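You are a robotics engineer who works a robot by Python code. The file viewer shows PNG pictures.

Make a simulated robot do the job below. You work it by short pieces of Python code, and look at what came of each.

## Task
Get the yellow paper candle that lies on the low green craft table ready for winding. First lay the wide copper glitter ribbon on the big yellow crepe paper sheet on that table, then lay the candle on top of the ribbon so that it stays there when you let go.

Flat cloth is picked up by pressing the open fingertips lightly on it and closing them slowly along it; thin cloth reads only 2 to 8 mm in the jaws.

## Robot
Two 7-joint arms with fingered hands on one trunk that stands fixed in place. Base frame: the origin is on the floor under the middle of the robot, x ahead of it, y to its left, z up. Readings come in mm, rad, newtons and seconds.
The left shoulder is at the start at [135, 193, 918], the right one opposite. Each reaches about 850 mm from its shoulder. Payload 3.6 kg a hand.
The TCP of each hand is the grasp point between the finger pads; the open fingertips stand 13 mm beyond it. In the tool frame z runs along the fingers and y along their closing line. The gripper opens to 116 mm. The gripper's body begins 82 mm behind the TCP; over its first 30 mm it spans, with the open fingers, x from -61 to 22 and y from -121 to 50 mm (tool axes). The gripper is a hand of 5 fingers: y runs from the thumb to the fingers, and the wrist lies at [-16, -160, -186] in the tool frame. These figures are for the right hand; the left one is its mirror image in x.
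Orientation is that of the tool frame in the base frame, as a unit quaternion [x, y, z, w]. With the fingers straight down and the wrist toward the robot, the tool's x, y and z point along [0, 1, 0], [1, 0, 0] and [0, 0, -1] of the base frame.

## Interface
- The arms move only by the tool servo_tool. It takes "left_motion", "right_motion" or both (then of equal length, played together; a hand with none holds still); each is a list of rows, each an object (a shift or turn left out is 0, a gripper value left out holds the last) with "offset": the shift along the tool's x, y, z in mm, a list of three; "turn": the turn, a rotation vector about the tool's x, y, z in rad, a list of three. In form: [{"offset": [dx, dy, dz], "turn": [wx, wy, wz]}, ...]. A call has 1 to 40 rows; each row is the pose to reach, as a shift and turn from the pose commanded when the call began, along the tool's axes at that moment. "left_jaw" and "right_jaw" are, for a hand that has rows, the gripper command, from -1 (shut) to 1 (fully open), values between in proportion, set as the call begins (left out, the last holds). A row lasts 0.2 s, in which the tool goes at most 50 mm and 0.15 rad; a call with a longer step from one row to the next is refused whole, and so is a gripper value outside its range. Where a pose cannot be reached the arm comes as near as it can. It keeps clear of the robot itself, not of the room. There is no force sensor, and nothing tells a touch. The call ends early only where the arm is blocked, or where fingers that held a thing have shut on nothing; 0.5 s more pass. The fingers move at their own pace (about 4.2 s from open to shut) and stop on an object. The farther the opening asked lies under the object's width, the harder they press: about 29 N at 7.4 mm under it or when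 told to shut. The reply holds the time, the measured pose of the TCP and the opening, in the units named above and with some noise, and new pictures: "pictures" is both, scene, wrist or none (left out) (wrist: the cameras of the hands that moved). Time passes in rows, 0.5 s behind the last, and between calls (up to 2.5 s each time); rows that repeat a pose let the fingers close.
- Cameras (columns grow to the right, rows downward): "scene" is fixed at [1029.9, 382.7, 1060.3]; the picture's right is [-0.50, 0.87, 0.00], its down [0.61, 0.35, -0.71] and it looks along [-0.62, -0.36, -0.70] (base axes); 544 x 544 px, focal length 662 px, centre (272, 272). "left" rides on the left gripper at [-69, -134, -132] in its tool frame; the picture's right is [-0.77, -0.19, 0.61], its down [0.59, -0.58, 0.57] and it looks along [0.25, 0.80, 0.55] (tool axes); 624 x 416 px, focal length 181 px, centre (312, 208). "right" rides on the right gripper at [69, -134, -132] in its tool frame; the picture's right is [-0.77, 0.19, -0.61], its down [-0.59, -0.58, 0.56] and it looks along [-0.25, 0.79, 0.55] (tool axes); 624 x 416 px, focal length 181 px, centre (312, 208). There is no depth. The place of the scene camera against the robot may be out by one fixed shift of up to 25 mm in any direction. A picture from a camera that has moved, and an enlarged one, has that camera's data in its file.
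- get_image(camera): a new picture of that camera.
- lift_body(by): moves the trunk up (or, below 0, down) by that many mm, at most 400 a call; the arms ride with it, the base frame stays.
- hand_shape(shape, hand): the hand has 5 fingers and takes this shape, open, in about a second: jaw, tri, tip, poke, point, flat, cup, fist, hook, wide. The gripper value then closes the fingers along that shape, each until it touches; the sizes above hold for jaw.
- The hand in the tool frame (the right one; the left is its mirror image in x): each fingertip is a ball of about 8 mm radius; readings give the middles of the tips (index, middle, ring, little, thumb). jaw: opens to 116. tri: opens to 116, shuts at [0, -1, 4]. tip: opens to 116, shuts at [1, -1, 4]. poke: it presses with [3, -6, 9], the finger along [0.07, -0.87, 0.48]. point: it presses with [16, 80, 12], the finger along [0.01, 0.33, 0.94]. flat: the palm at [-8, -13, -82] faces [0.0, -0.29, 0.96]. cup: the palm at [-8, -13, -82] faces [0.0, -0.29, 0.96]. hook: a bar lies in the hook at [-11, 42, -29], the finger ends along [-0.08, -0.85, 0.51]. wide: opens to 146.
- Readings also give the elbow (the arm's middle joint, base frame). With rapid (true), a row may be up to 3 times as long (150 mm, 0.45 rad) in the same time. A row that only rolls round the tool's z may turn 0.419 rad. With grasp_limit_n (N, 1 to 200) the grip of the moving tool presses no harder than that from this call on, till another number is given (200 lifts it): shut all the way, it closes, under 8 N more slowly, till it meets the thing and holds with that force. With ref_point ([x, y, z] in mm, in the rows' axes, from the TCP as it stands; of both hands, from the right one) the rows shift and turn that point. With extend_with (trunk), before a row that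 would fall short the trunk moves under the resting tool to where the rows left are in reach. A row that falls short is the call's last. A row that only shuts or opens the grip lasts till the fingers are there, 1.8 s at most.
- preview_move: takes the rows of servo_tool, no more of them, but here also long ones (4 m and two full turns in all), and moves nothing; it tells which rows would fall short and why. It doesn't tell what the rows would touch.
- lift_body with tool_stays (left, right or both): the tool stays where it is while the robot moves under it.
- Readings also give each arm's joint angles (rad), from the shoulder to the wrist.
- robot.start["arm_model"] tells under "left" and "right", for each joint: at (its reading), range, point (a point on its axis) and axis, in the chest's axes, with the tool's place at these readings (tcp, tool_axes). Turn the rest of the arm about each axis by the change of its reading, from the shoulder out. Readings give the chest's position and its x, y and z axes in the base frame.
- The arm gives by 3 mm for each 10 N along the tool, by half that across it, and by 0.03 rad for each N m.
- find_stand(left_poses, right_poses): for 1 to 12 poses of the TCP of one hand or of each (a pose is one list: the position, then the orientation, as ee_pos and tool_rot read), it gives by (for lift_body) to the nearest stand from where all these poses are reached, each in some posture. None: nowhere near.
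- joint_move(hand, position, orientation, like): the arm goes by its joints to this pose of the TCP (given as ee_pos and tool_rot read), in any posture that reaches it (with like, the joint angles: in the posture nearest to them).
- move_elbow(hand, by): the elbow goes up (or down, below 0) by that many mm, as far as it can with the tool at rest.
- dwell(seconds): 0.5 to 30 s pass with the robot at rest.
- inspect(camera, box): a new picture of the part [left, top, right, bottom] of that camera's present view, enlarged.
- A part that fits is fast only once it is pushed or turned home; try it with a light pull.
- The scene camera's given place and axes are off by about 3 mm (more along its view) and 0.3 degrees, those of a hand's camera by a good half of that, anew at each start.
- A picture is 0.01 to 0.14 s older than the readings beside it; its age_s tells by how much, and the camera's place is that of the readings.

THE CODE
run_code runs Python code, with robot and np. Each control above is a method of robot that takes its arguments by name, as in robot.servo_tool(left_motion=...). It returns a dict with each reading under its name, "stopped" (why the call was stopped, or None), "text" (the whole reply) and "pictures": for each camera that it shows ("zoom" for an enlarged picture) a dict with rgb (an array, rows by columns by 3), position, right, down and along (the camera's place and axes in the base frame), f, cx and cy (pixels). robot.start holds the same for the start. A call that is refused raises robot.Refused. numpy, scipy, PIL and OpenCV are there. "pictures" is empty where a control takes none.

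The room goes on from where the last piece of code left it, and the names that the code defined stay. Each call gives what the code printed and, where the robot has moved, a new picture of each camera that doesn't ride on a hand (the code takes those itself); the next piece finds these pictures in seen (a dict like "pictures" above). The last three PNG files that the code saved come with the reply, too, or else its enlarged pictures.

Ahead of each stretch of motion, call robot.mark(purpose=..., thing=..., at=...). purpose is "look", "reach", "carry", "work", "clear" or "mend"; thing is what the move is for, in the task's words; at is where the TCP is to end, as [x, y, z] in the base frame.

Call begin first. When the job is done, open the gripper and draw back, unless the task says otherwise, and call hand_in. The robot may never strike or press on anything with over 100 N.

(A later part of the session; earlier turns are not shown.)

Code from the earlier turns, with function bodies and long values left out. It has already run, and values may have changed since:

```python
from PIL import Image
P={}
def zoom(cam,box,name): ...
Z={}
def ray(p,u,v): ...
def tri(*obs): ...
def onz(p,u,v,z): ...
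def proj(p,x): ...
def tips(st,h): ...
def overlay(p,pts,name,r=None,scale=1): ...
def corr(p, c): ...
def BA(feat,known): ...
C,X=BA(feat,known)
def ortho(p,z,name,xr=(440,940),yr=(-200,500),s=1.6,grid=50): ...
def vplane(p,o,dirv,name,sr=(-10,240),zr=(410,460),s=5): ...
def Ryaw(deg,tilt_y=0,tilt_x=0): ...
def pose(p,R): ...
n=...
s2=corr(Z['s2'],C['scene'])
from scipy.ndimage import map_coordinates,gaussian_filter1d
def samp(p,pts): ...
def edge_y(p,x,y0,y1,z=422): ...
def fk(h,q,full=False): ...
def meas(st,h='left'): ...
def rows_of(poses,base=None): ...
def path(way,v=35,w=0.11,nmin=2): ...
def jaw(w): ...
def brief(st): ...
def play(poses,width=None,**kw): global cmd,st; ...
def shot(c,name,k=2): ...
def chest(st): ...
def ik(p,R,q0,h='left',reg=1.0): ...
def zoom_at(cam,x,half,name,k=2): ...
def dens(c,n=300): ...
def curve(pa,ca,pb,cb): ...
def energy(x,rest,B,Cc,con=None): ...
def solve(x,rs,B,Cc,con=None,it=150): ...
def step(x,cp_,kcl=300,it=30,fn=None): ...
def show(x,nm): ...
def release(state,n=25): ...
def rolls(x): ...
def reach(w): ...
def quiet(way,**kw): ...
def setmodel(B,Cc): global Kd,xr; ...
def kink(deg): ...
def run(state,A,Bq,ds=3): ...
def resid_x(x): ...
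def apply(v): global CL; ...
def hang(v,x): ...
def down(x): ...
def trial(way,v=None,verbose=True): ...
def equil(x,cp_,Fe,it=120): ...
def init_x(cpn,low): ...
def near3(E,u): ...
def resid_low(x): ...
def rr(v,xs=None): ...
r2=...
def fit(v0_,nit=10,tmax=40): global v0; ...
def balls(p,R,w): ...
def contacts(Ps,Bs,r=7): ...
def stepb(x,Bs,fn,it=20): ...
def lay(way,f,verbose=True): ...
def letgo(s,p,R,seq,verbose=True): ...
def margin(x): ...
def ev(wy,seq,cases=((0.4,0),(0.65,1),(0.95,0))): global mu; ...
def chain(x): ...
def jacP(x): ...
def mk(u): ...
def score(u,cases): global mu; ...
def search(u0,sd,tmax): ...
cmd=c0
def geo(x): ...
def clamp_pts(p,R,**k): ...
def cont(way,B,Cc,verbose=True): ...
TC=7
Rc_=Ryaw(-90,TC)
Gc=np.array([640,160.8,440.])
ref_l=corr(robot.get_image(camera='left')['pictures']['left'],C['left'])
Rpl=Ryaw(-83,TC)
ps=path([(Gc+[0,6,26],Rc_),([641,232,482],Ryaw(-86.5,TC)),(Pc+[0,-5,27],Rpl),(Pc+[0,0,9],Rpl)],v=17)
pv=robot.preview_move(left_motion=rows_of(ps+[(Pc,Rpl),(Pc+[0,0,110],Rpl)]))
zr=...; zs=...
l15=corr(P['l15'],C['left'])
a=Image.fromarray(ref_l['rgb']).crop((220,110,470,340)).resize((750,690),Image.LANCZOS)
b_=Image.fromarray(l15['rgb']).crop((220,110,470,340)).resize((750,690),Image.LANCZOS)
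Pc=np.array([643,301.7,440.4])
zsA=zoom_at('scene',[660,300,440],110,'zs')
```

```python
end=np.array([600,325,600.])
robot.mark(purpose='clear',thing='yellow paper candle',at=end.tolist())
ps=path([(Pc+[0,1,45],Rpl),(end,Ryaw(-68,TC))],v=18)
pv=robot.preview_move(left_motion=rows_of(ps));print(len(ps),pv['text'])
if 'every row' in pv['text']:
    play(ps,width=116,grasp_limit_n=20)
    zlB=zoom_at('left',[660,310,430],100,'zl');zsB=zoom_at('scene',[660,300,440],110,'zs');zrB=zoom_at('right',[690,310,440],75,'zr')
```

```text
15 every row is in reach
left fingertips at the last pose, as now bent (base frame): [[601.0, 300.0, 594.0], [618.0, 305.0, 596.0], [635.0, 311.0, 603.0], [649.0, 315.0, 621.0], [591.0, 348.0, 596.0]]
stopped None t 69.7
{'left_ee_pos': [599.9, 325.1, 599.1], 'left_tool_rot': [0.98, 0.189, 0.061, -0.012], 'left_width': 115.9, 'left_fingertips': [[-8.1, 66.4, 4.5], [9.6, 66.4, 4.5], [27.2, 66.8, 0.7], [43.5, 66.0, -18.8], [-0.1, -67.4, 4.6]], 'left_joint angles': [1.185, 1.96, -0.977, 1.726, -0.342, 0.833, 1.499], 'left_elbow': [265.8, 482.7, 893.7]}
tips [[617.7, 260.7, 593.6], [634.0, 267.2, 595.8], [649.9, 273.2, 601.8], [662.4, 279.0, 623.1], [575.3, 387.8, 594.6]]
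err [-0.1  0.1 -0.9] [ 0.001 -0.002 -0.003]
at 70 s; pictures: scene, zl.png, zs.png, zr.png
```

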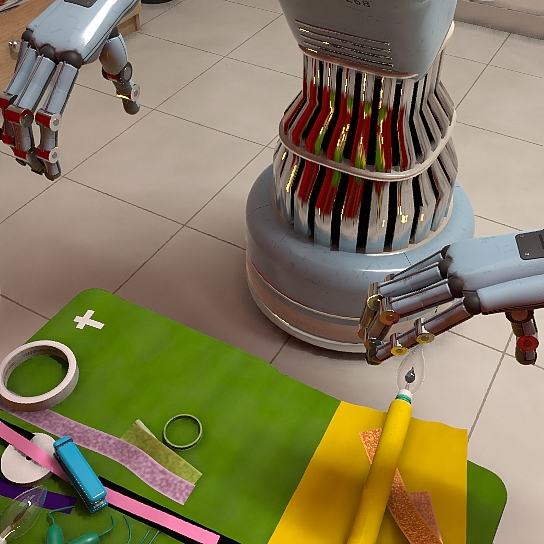

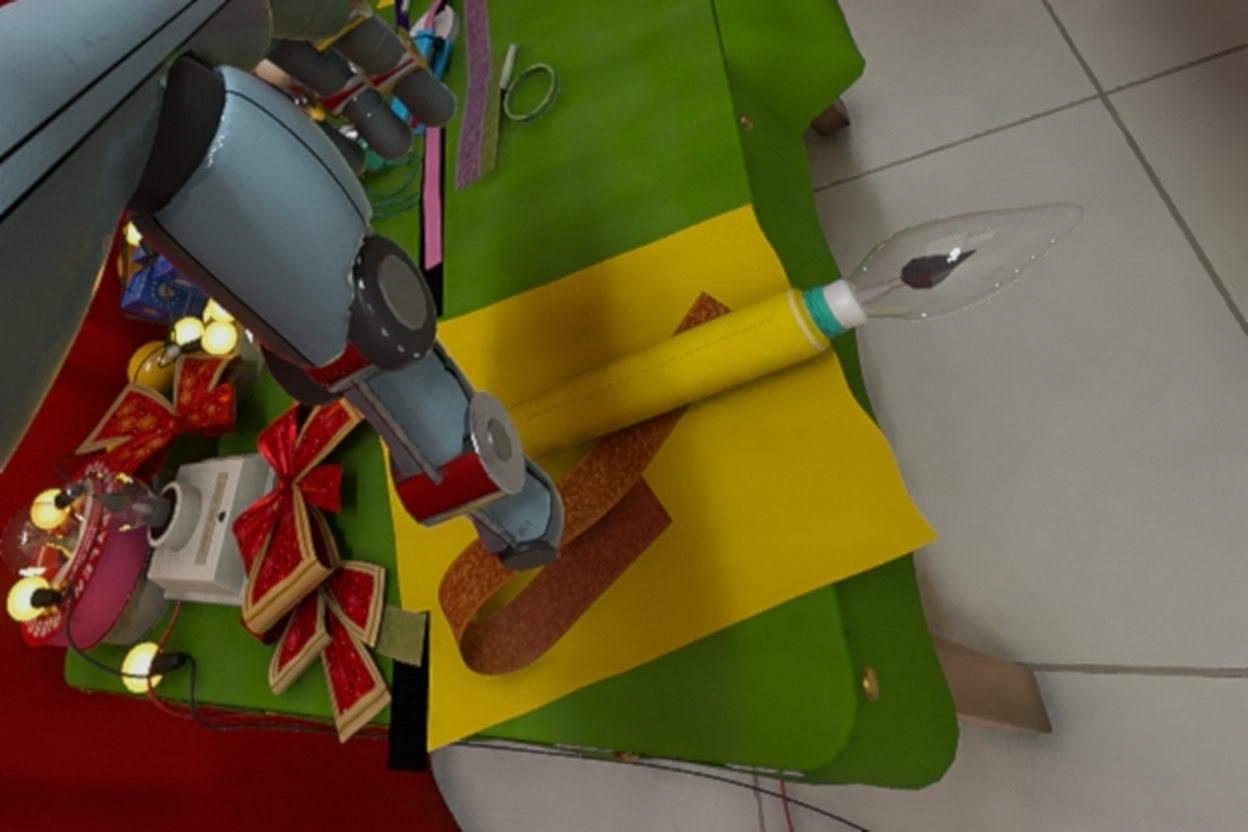

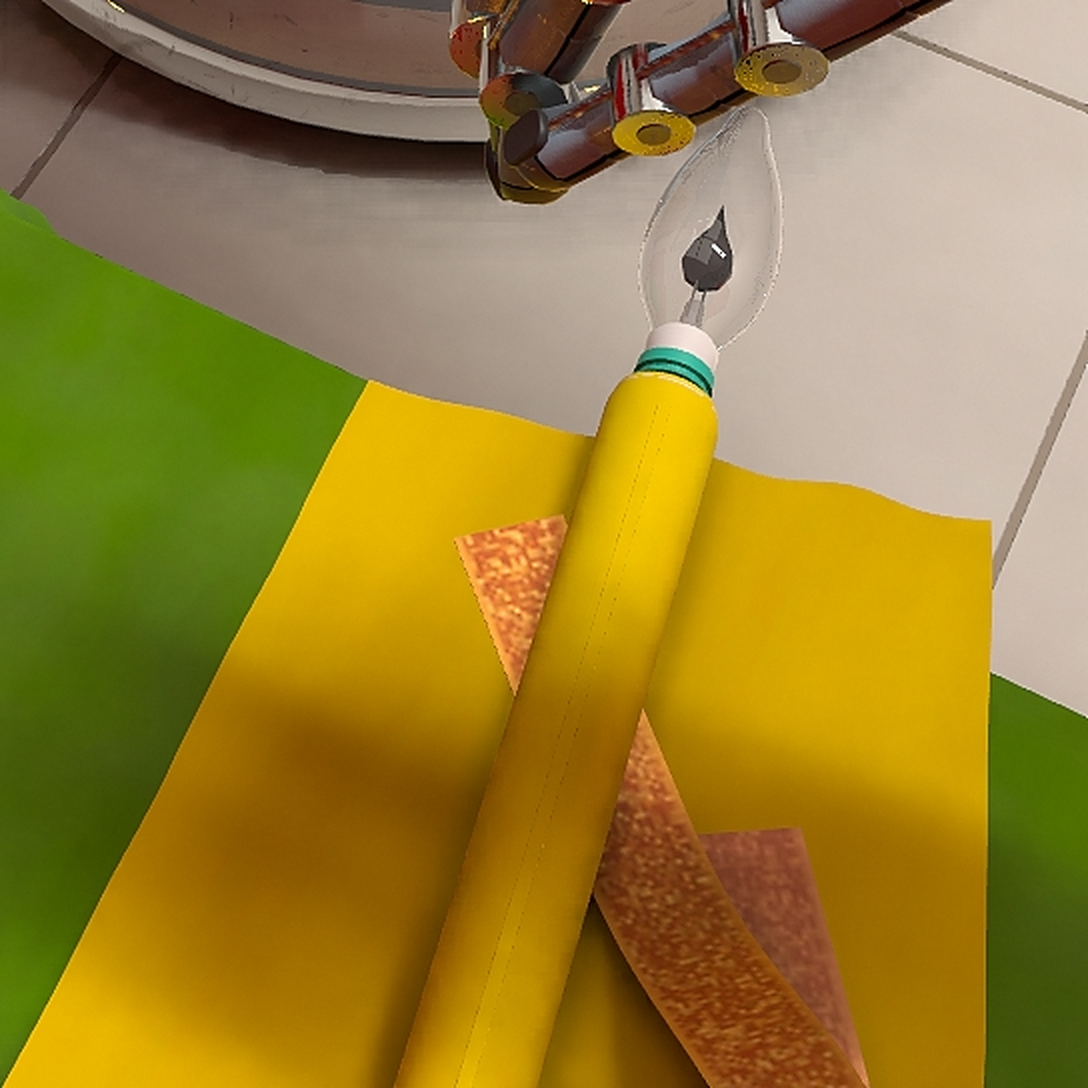

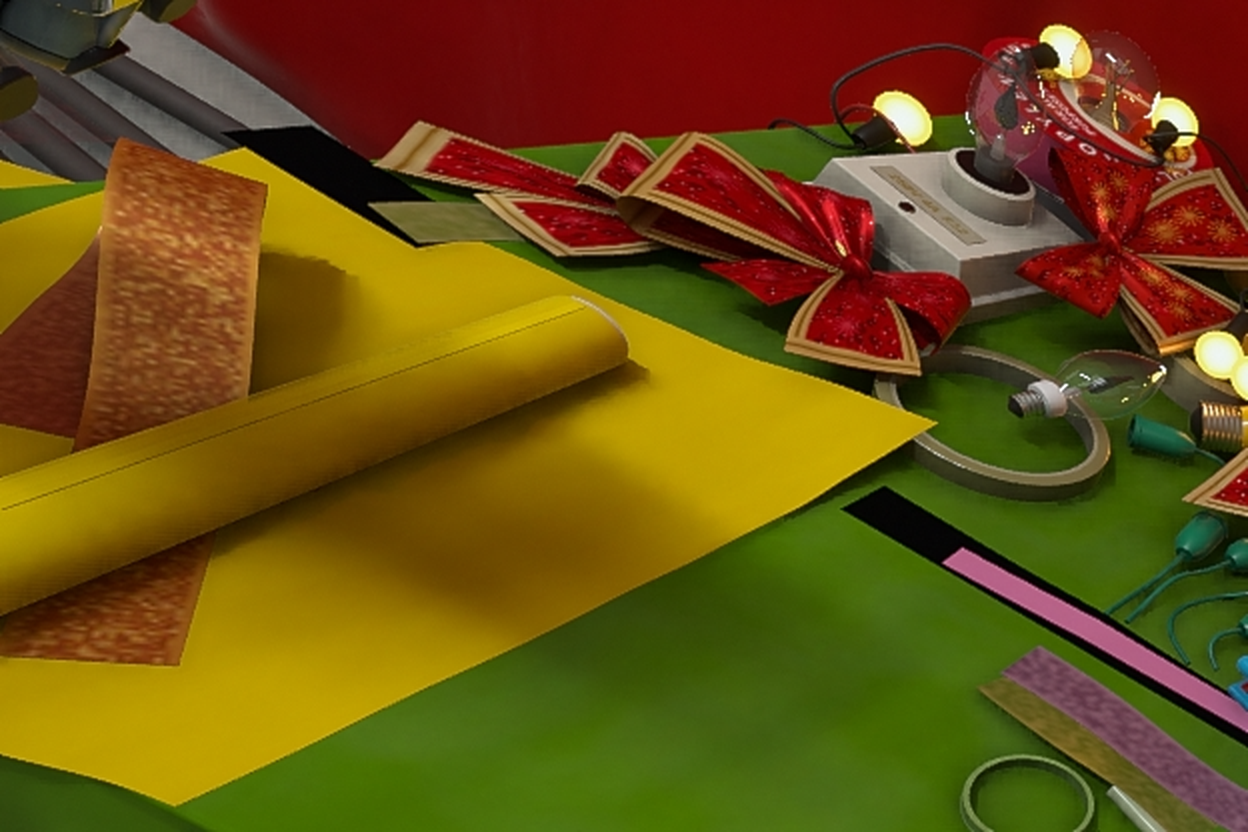

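```python
def seam(p,a,b,n=40,half=5):
    pts=[];g=p['rgb'].astype(float).sum(-1);a=np.array(a)/2;b=np.array(b)/2;d=(b-a)/np.linalg.norm(b-a);nn=np.array([-d[1],d[0]]);o=np.arange(-half,half,.1)
    for t in np.linspace(.03,.97,n):
        c=a+(b-a)*t;q=c+o[:,None,None]*nn+np.arange(-4,5)[None,:,None]*d-.5
        v=map_coordinates(g,[q[...,1],q[...,0]],order=3).mean(1);k=gaussian_filter1d(v,6,order=2)[15:-15].argmax()+15;pts.append(c+o[k]*nn)
    pts=np.array(pts);keep=np.ones(n,bool)
    for _ in range(4):
        s=(pts-a)@d;r=(pts-a)@nn;co=np.polyfit(s[keep],r[keep],1);e=r-np.polyval(co,s);keep=abs(e)<max(.25,2*e[keep].std())
    return a+np.polyval(co,0)*nn,b+np.polyval(co,np.linalg.norm(b-a))*nn,e[keep].std(),keep.sum()
def line3(pa,sa,pb,sb,xs):
    A=[];c=[]
    for p,s in ((pa,sa),(pb,sb)):
        n=np.cross(ray(p,*s[0])[1],ray(p,*s[1])[1]);A.append(n);c.append(n@p['position'])
    print(round(sa[2],2),sa[3],round(sb[2],2),sb[3])
    return [np.linalg.solve(A+[[1,0,0]],c+[x]).round(2).tolist() for x in xs]
print('start',line3(s2,seam(s2,(334,156),(121,471),half=4),r2,seam(r2,(131,300),(334,186),half=4),[586,640,770]))
print('now',line3(zsB,seam(zsB,(664,405),(487,1086)),zrB,seam(zrB,(5,509),(583,307)),[586,643,773]))
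print('tip',tri((zsA,750/2,106/2),(zlB,1085/2,212/2)))
_=zoom_at('right',[775,320,430],30,'z1');_=zoom_at('right',[645,300,430],30,'z2')
n=robot.get_image(camera='scene')['pictures']['scene']['rgb'];Image.fromarray(np.hstack([P['scene']['rgb'],n])).save('cmp.png')
```

```text
Traceback (most recent call last):
  File "code66", line 17, in <module>
    print('start',line3(s2,seam(s2,(334,156),(121,471),half=4),r2,seam(r2,(131,300),(334,186),half=4),[586,640,770]))
                                                                  ~~~~^^^^^^^^^^^^^^^^^^^^^^^^^^^^^^^
  File "code66", line 3, in seam
    pts=[];g=p['rgb'].astype(float).sum(-1);a=np.array(a)/2;b=np.array(b)/2;d=(b-a)/np.linalg.norm(b-a);nn=np.array([-d[1],d[0]]);o=np.arange(-half,half,.1)
             ~^^^^^^^
IndexError: only integers, slices (`:`), ellipsis (`...`), numpy.newaxis (`None`) and integer or boolean arrays are valid indices
at 70 s; pictures: none, as the robot has not moved
```

```python
S2=corr(Z['s2'],C['scene']);R2=corr(Z['r2'],C['right'])
print('start',line3(S2,seam(S2,(668,312),(242,942),half=4),R2,seam(R2,(262,600),(668,372),half=4),[586,640,770]))
print('now',line3(zsB,seam(zsB,(664,405),(487,1086)),zrB,seam(zrB,(5,509),(583,307)),[586,643,773]))
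print('tip',tri((zsA,750/2,106/2),(zlB,1085/2,212/2)))
_=zoom_at('right',[775,320,430],30,'z1');_=zoom_at('right',[645,300,430],30,'z2')
n=robot.get_image(camera='scene')['pictures']['scene']['rgb'];Image.fromarray(np.hstack([P['scene']['rgb'],n])).save('cmp.png')
```

```text
0.06 40 0.05 40
start [[586.0, 160.44, 444.41], [640.0, 160.59, 444.15], [770.0, 160.95, 443.52]]
0.75 34 0.05 40
now [[586.0, 293.5, 445.83], [643.0, 303.29, 444.76], [773.0, 325.61, 442.31]]
tip (array([477.3, 274.8, 437.3]), [0.7, 0.7])
at 70 s; pictures: z1.png, z2.png, cmp.png
```

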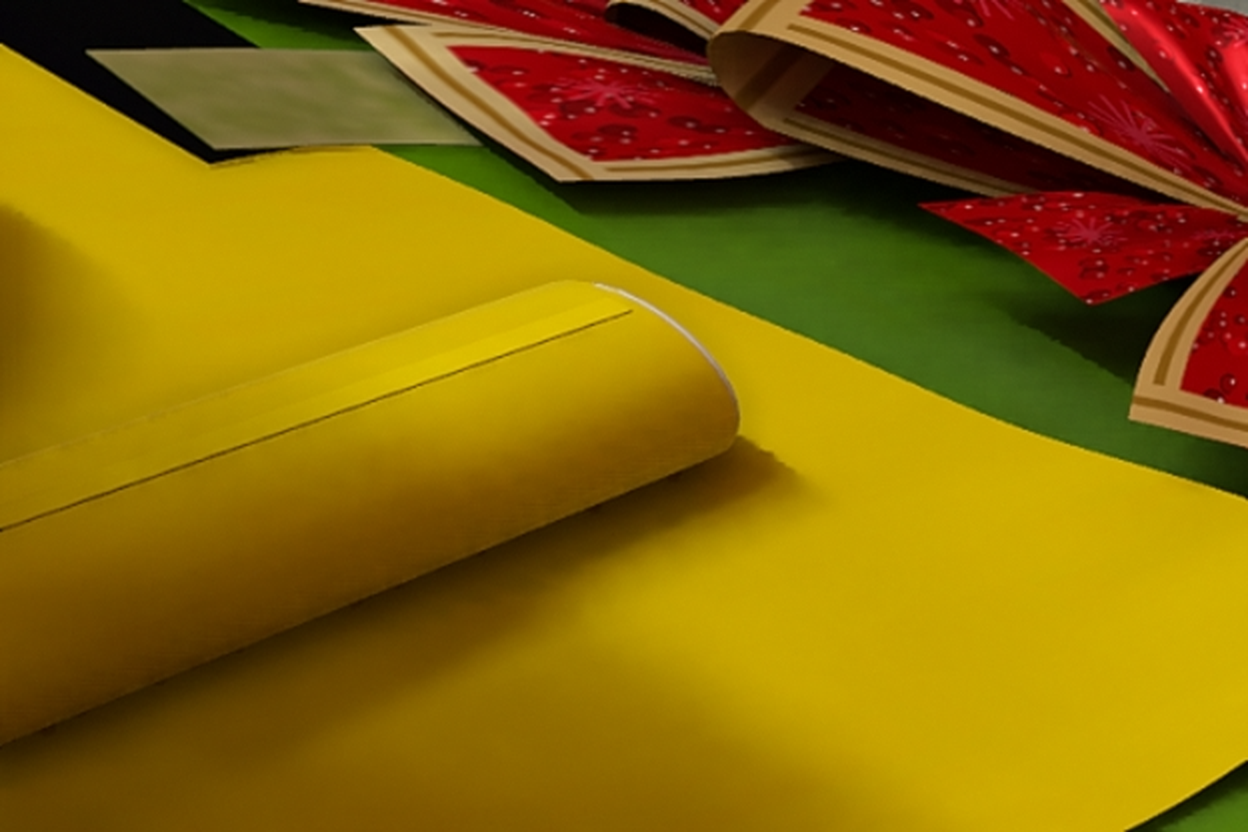

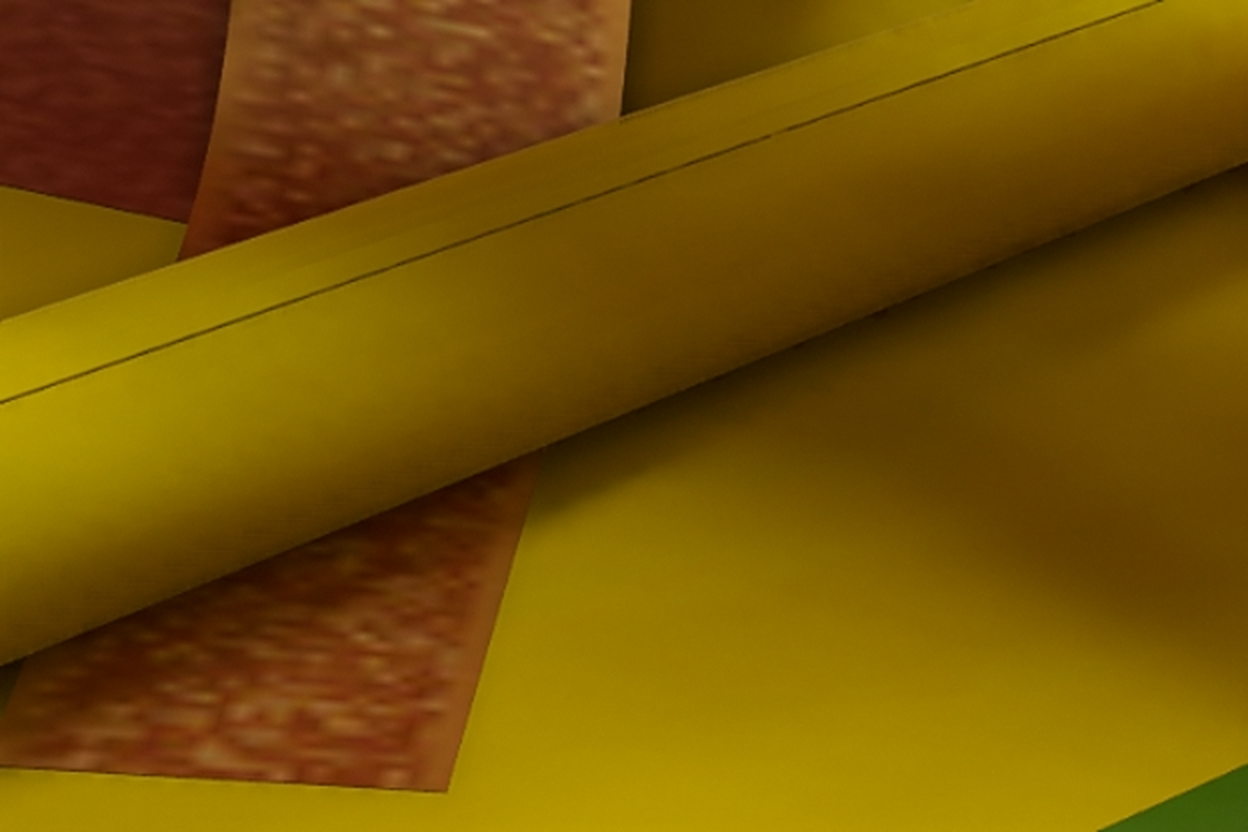

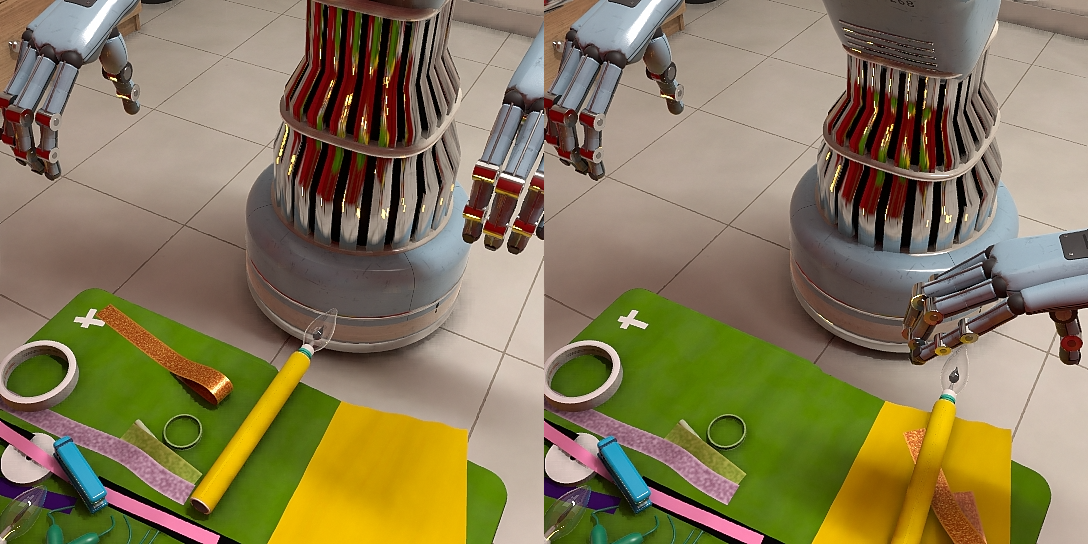

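Request:
hand_in()

```text
Handed in.
```

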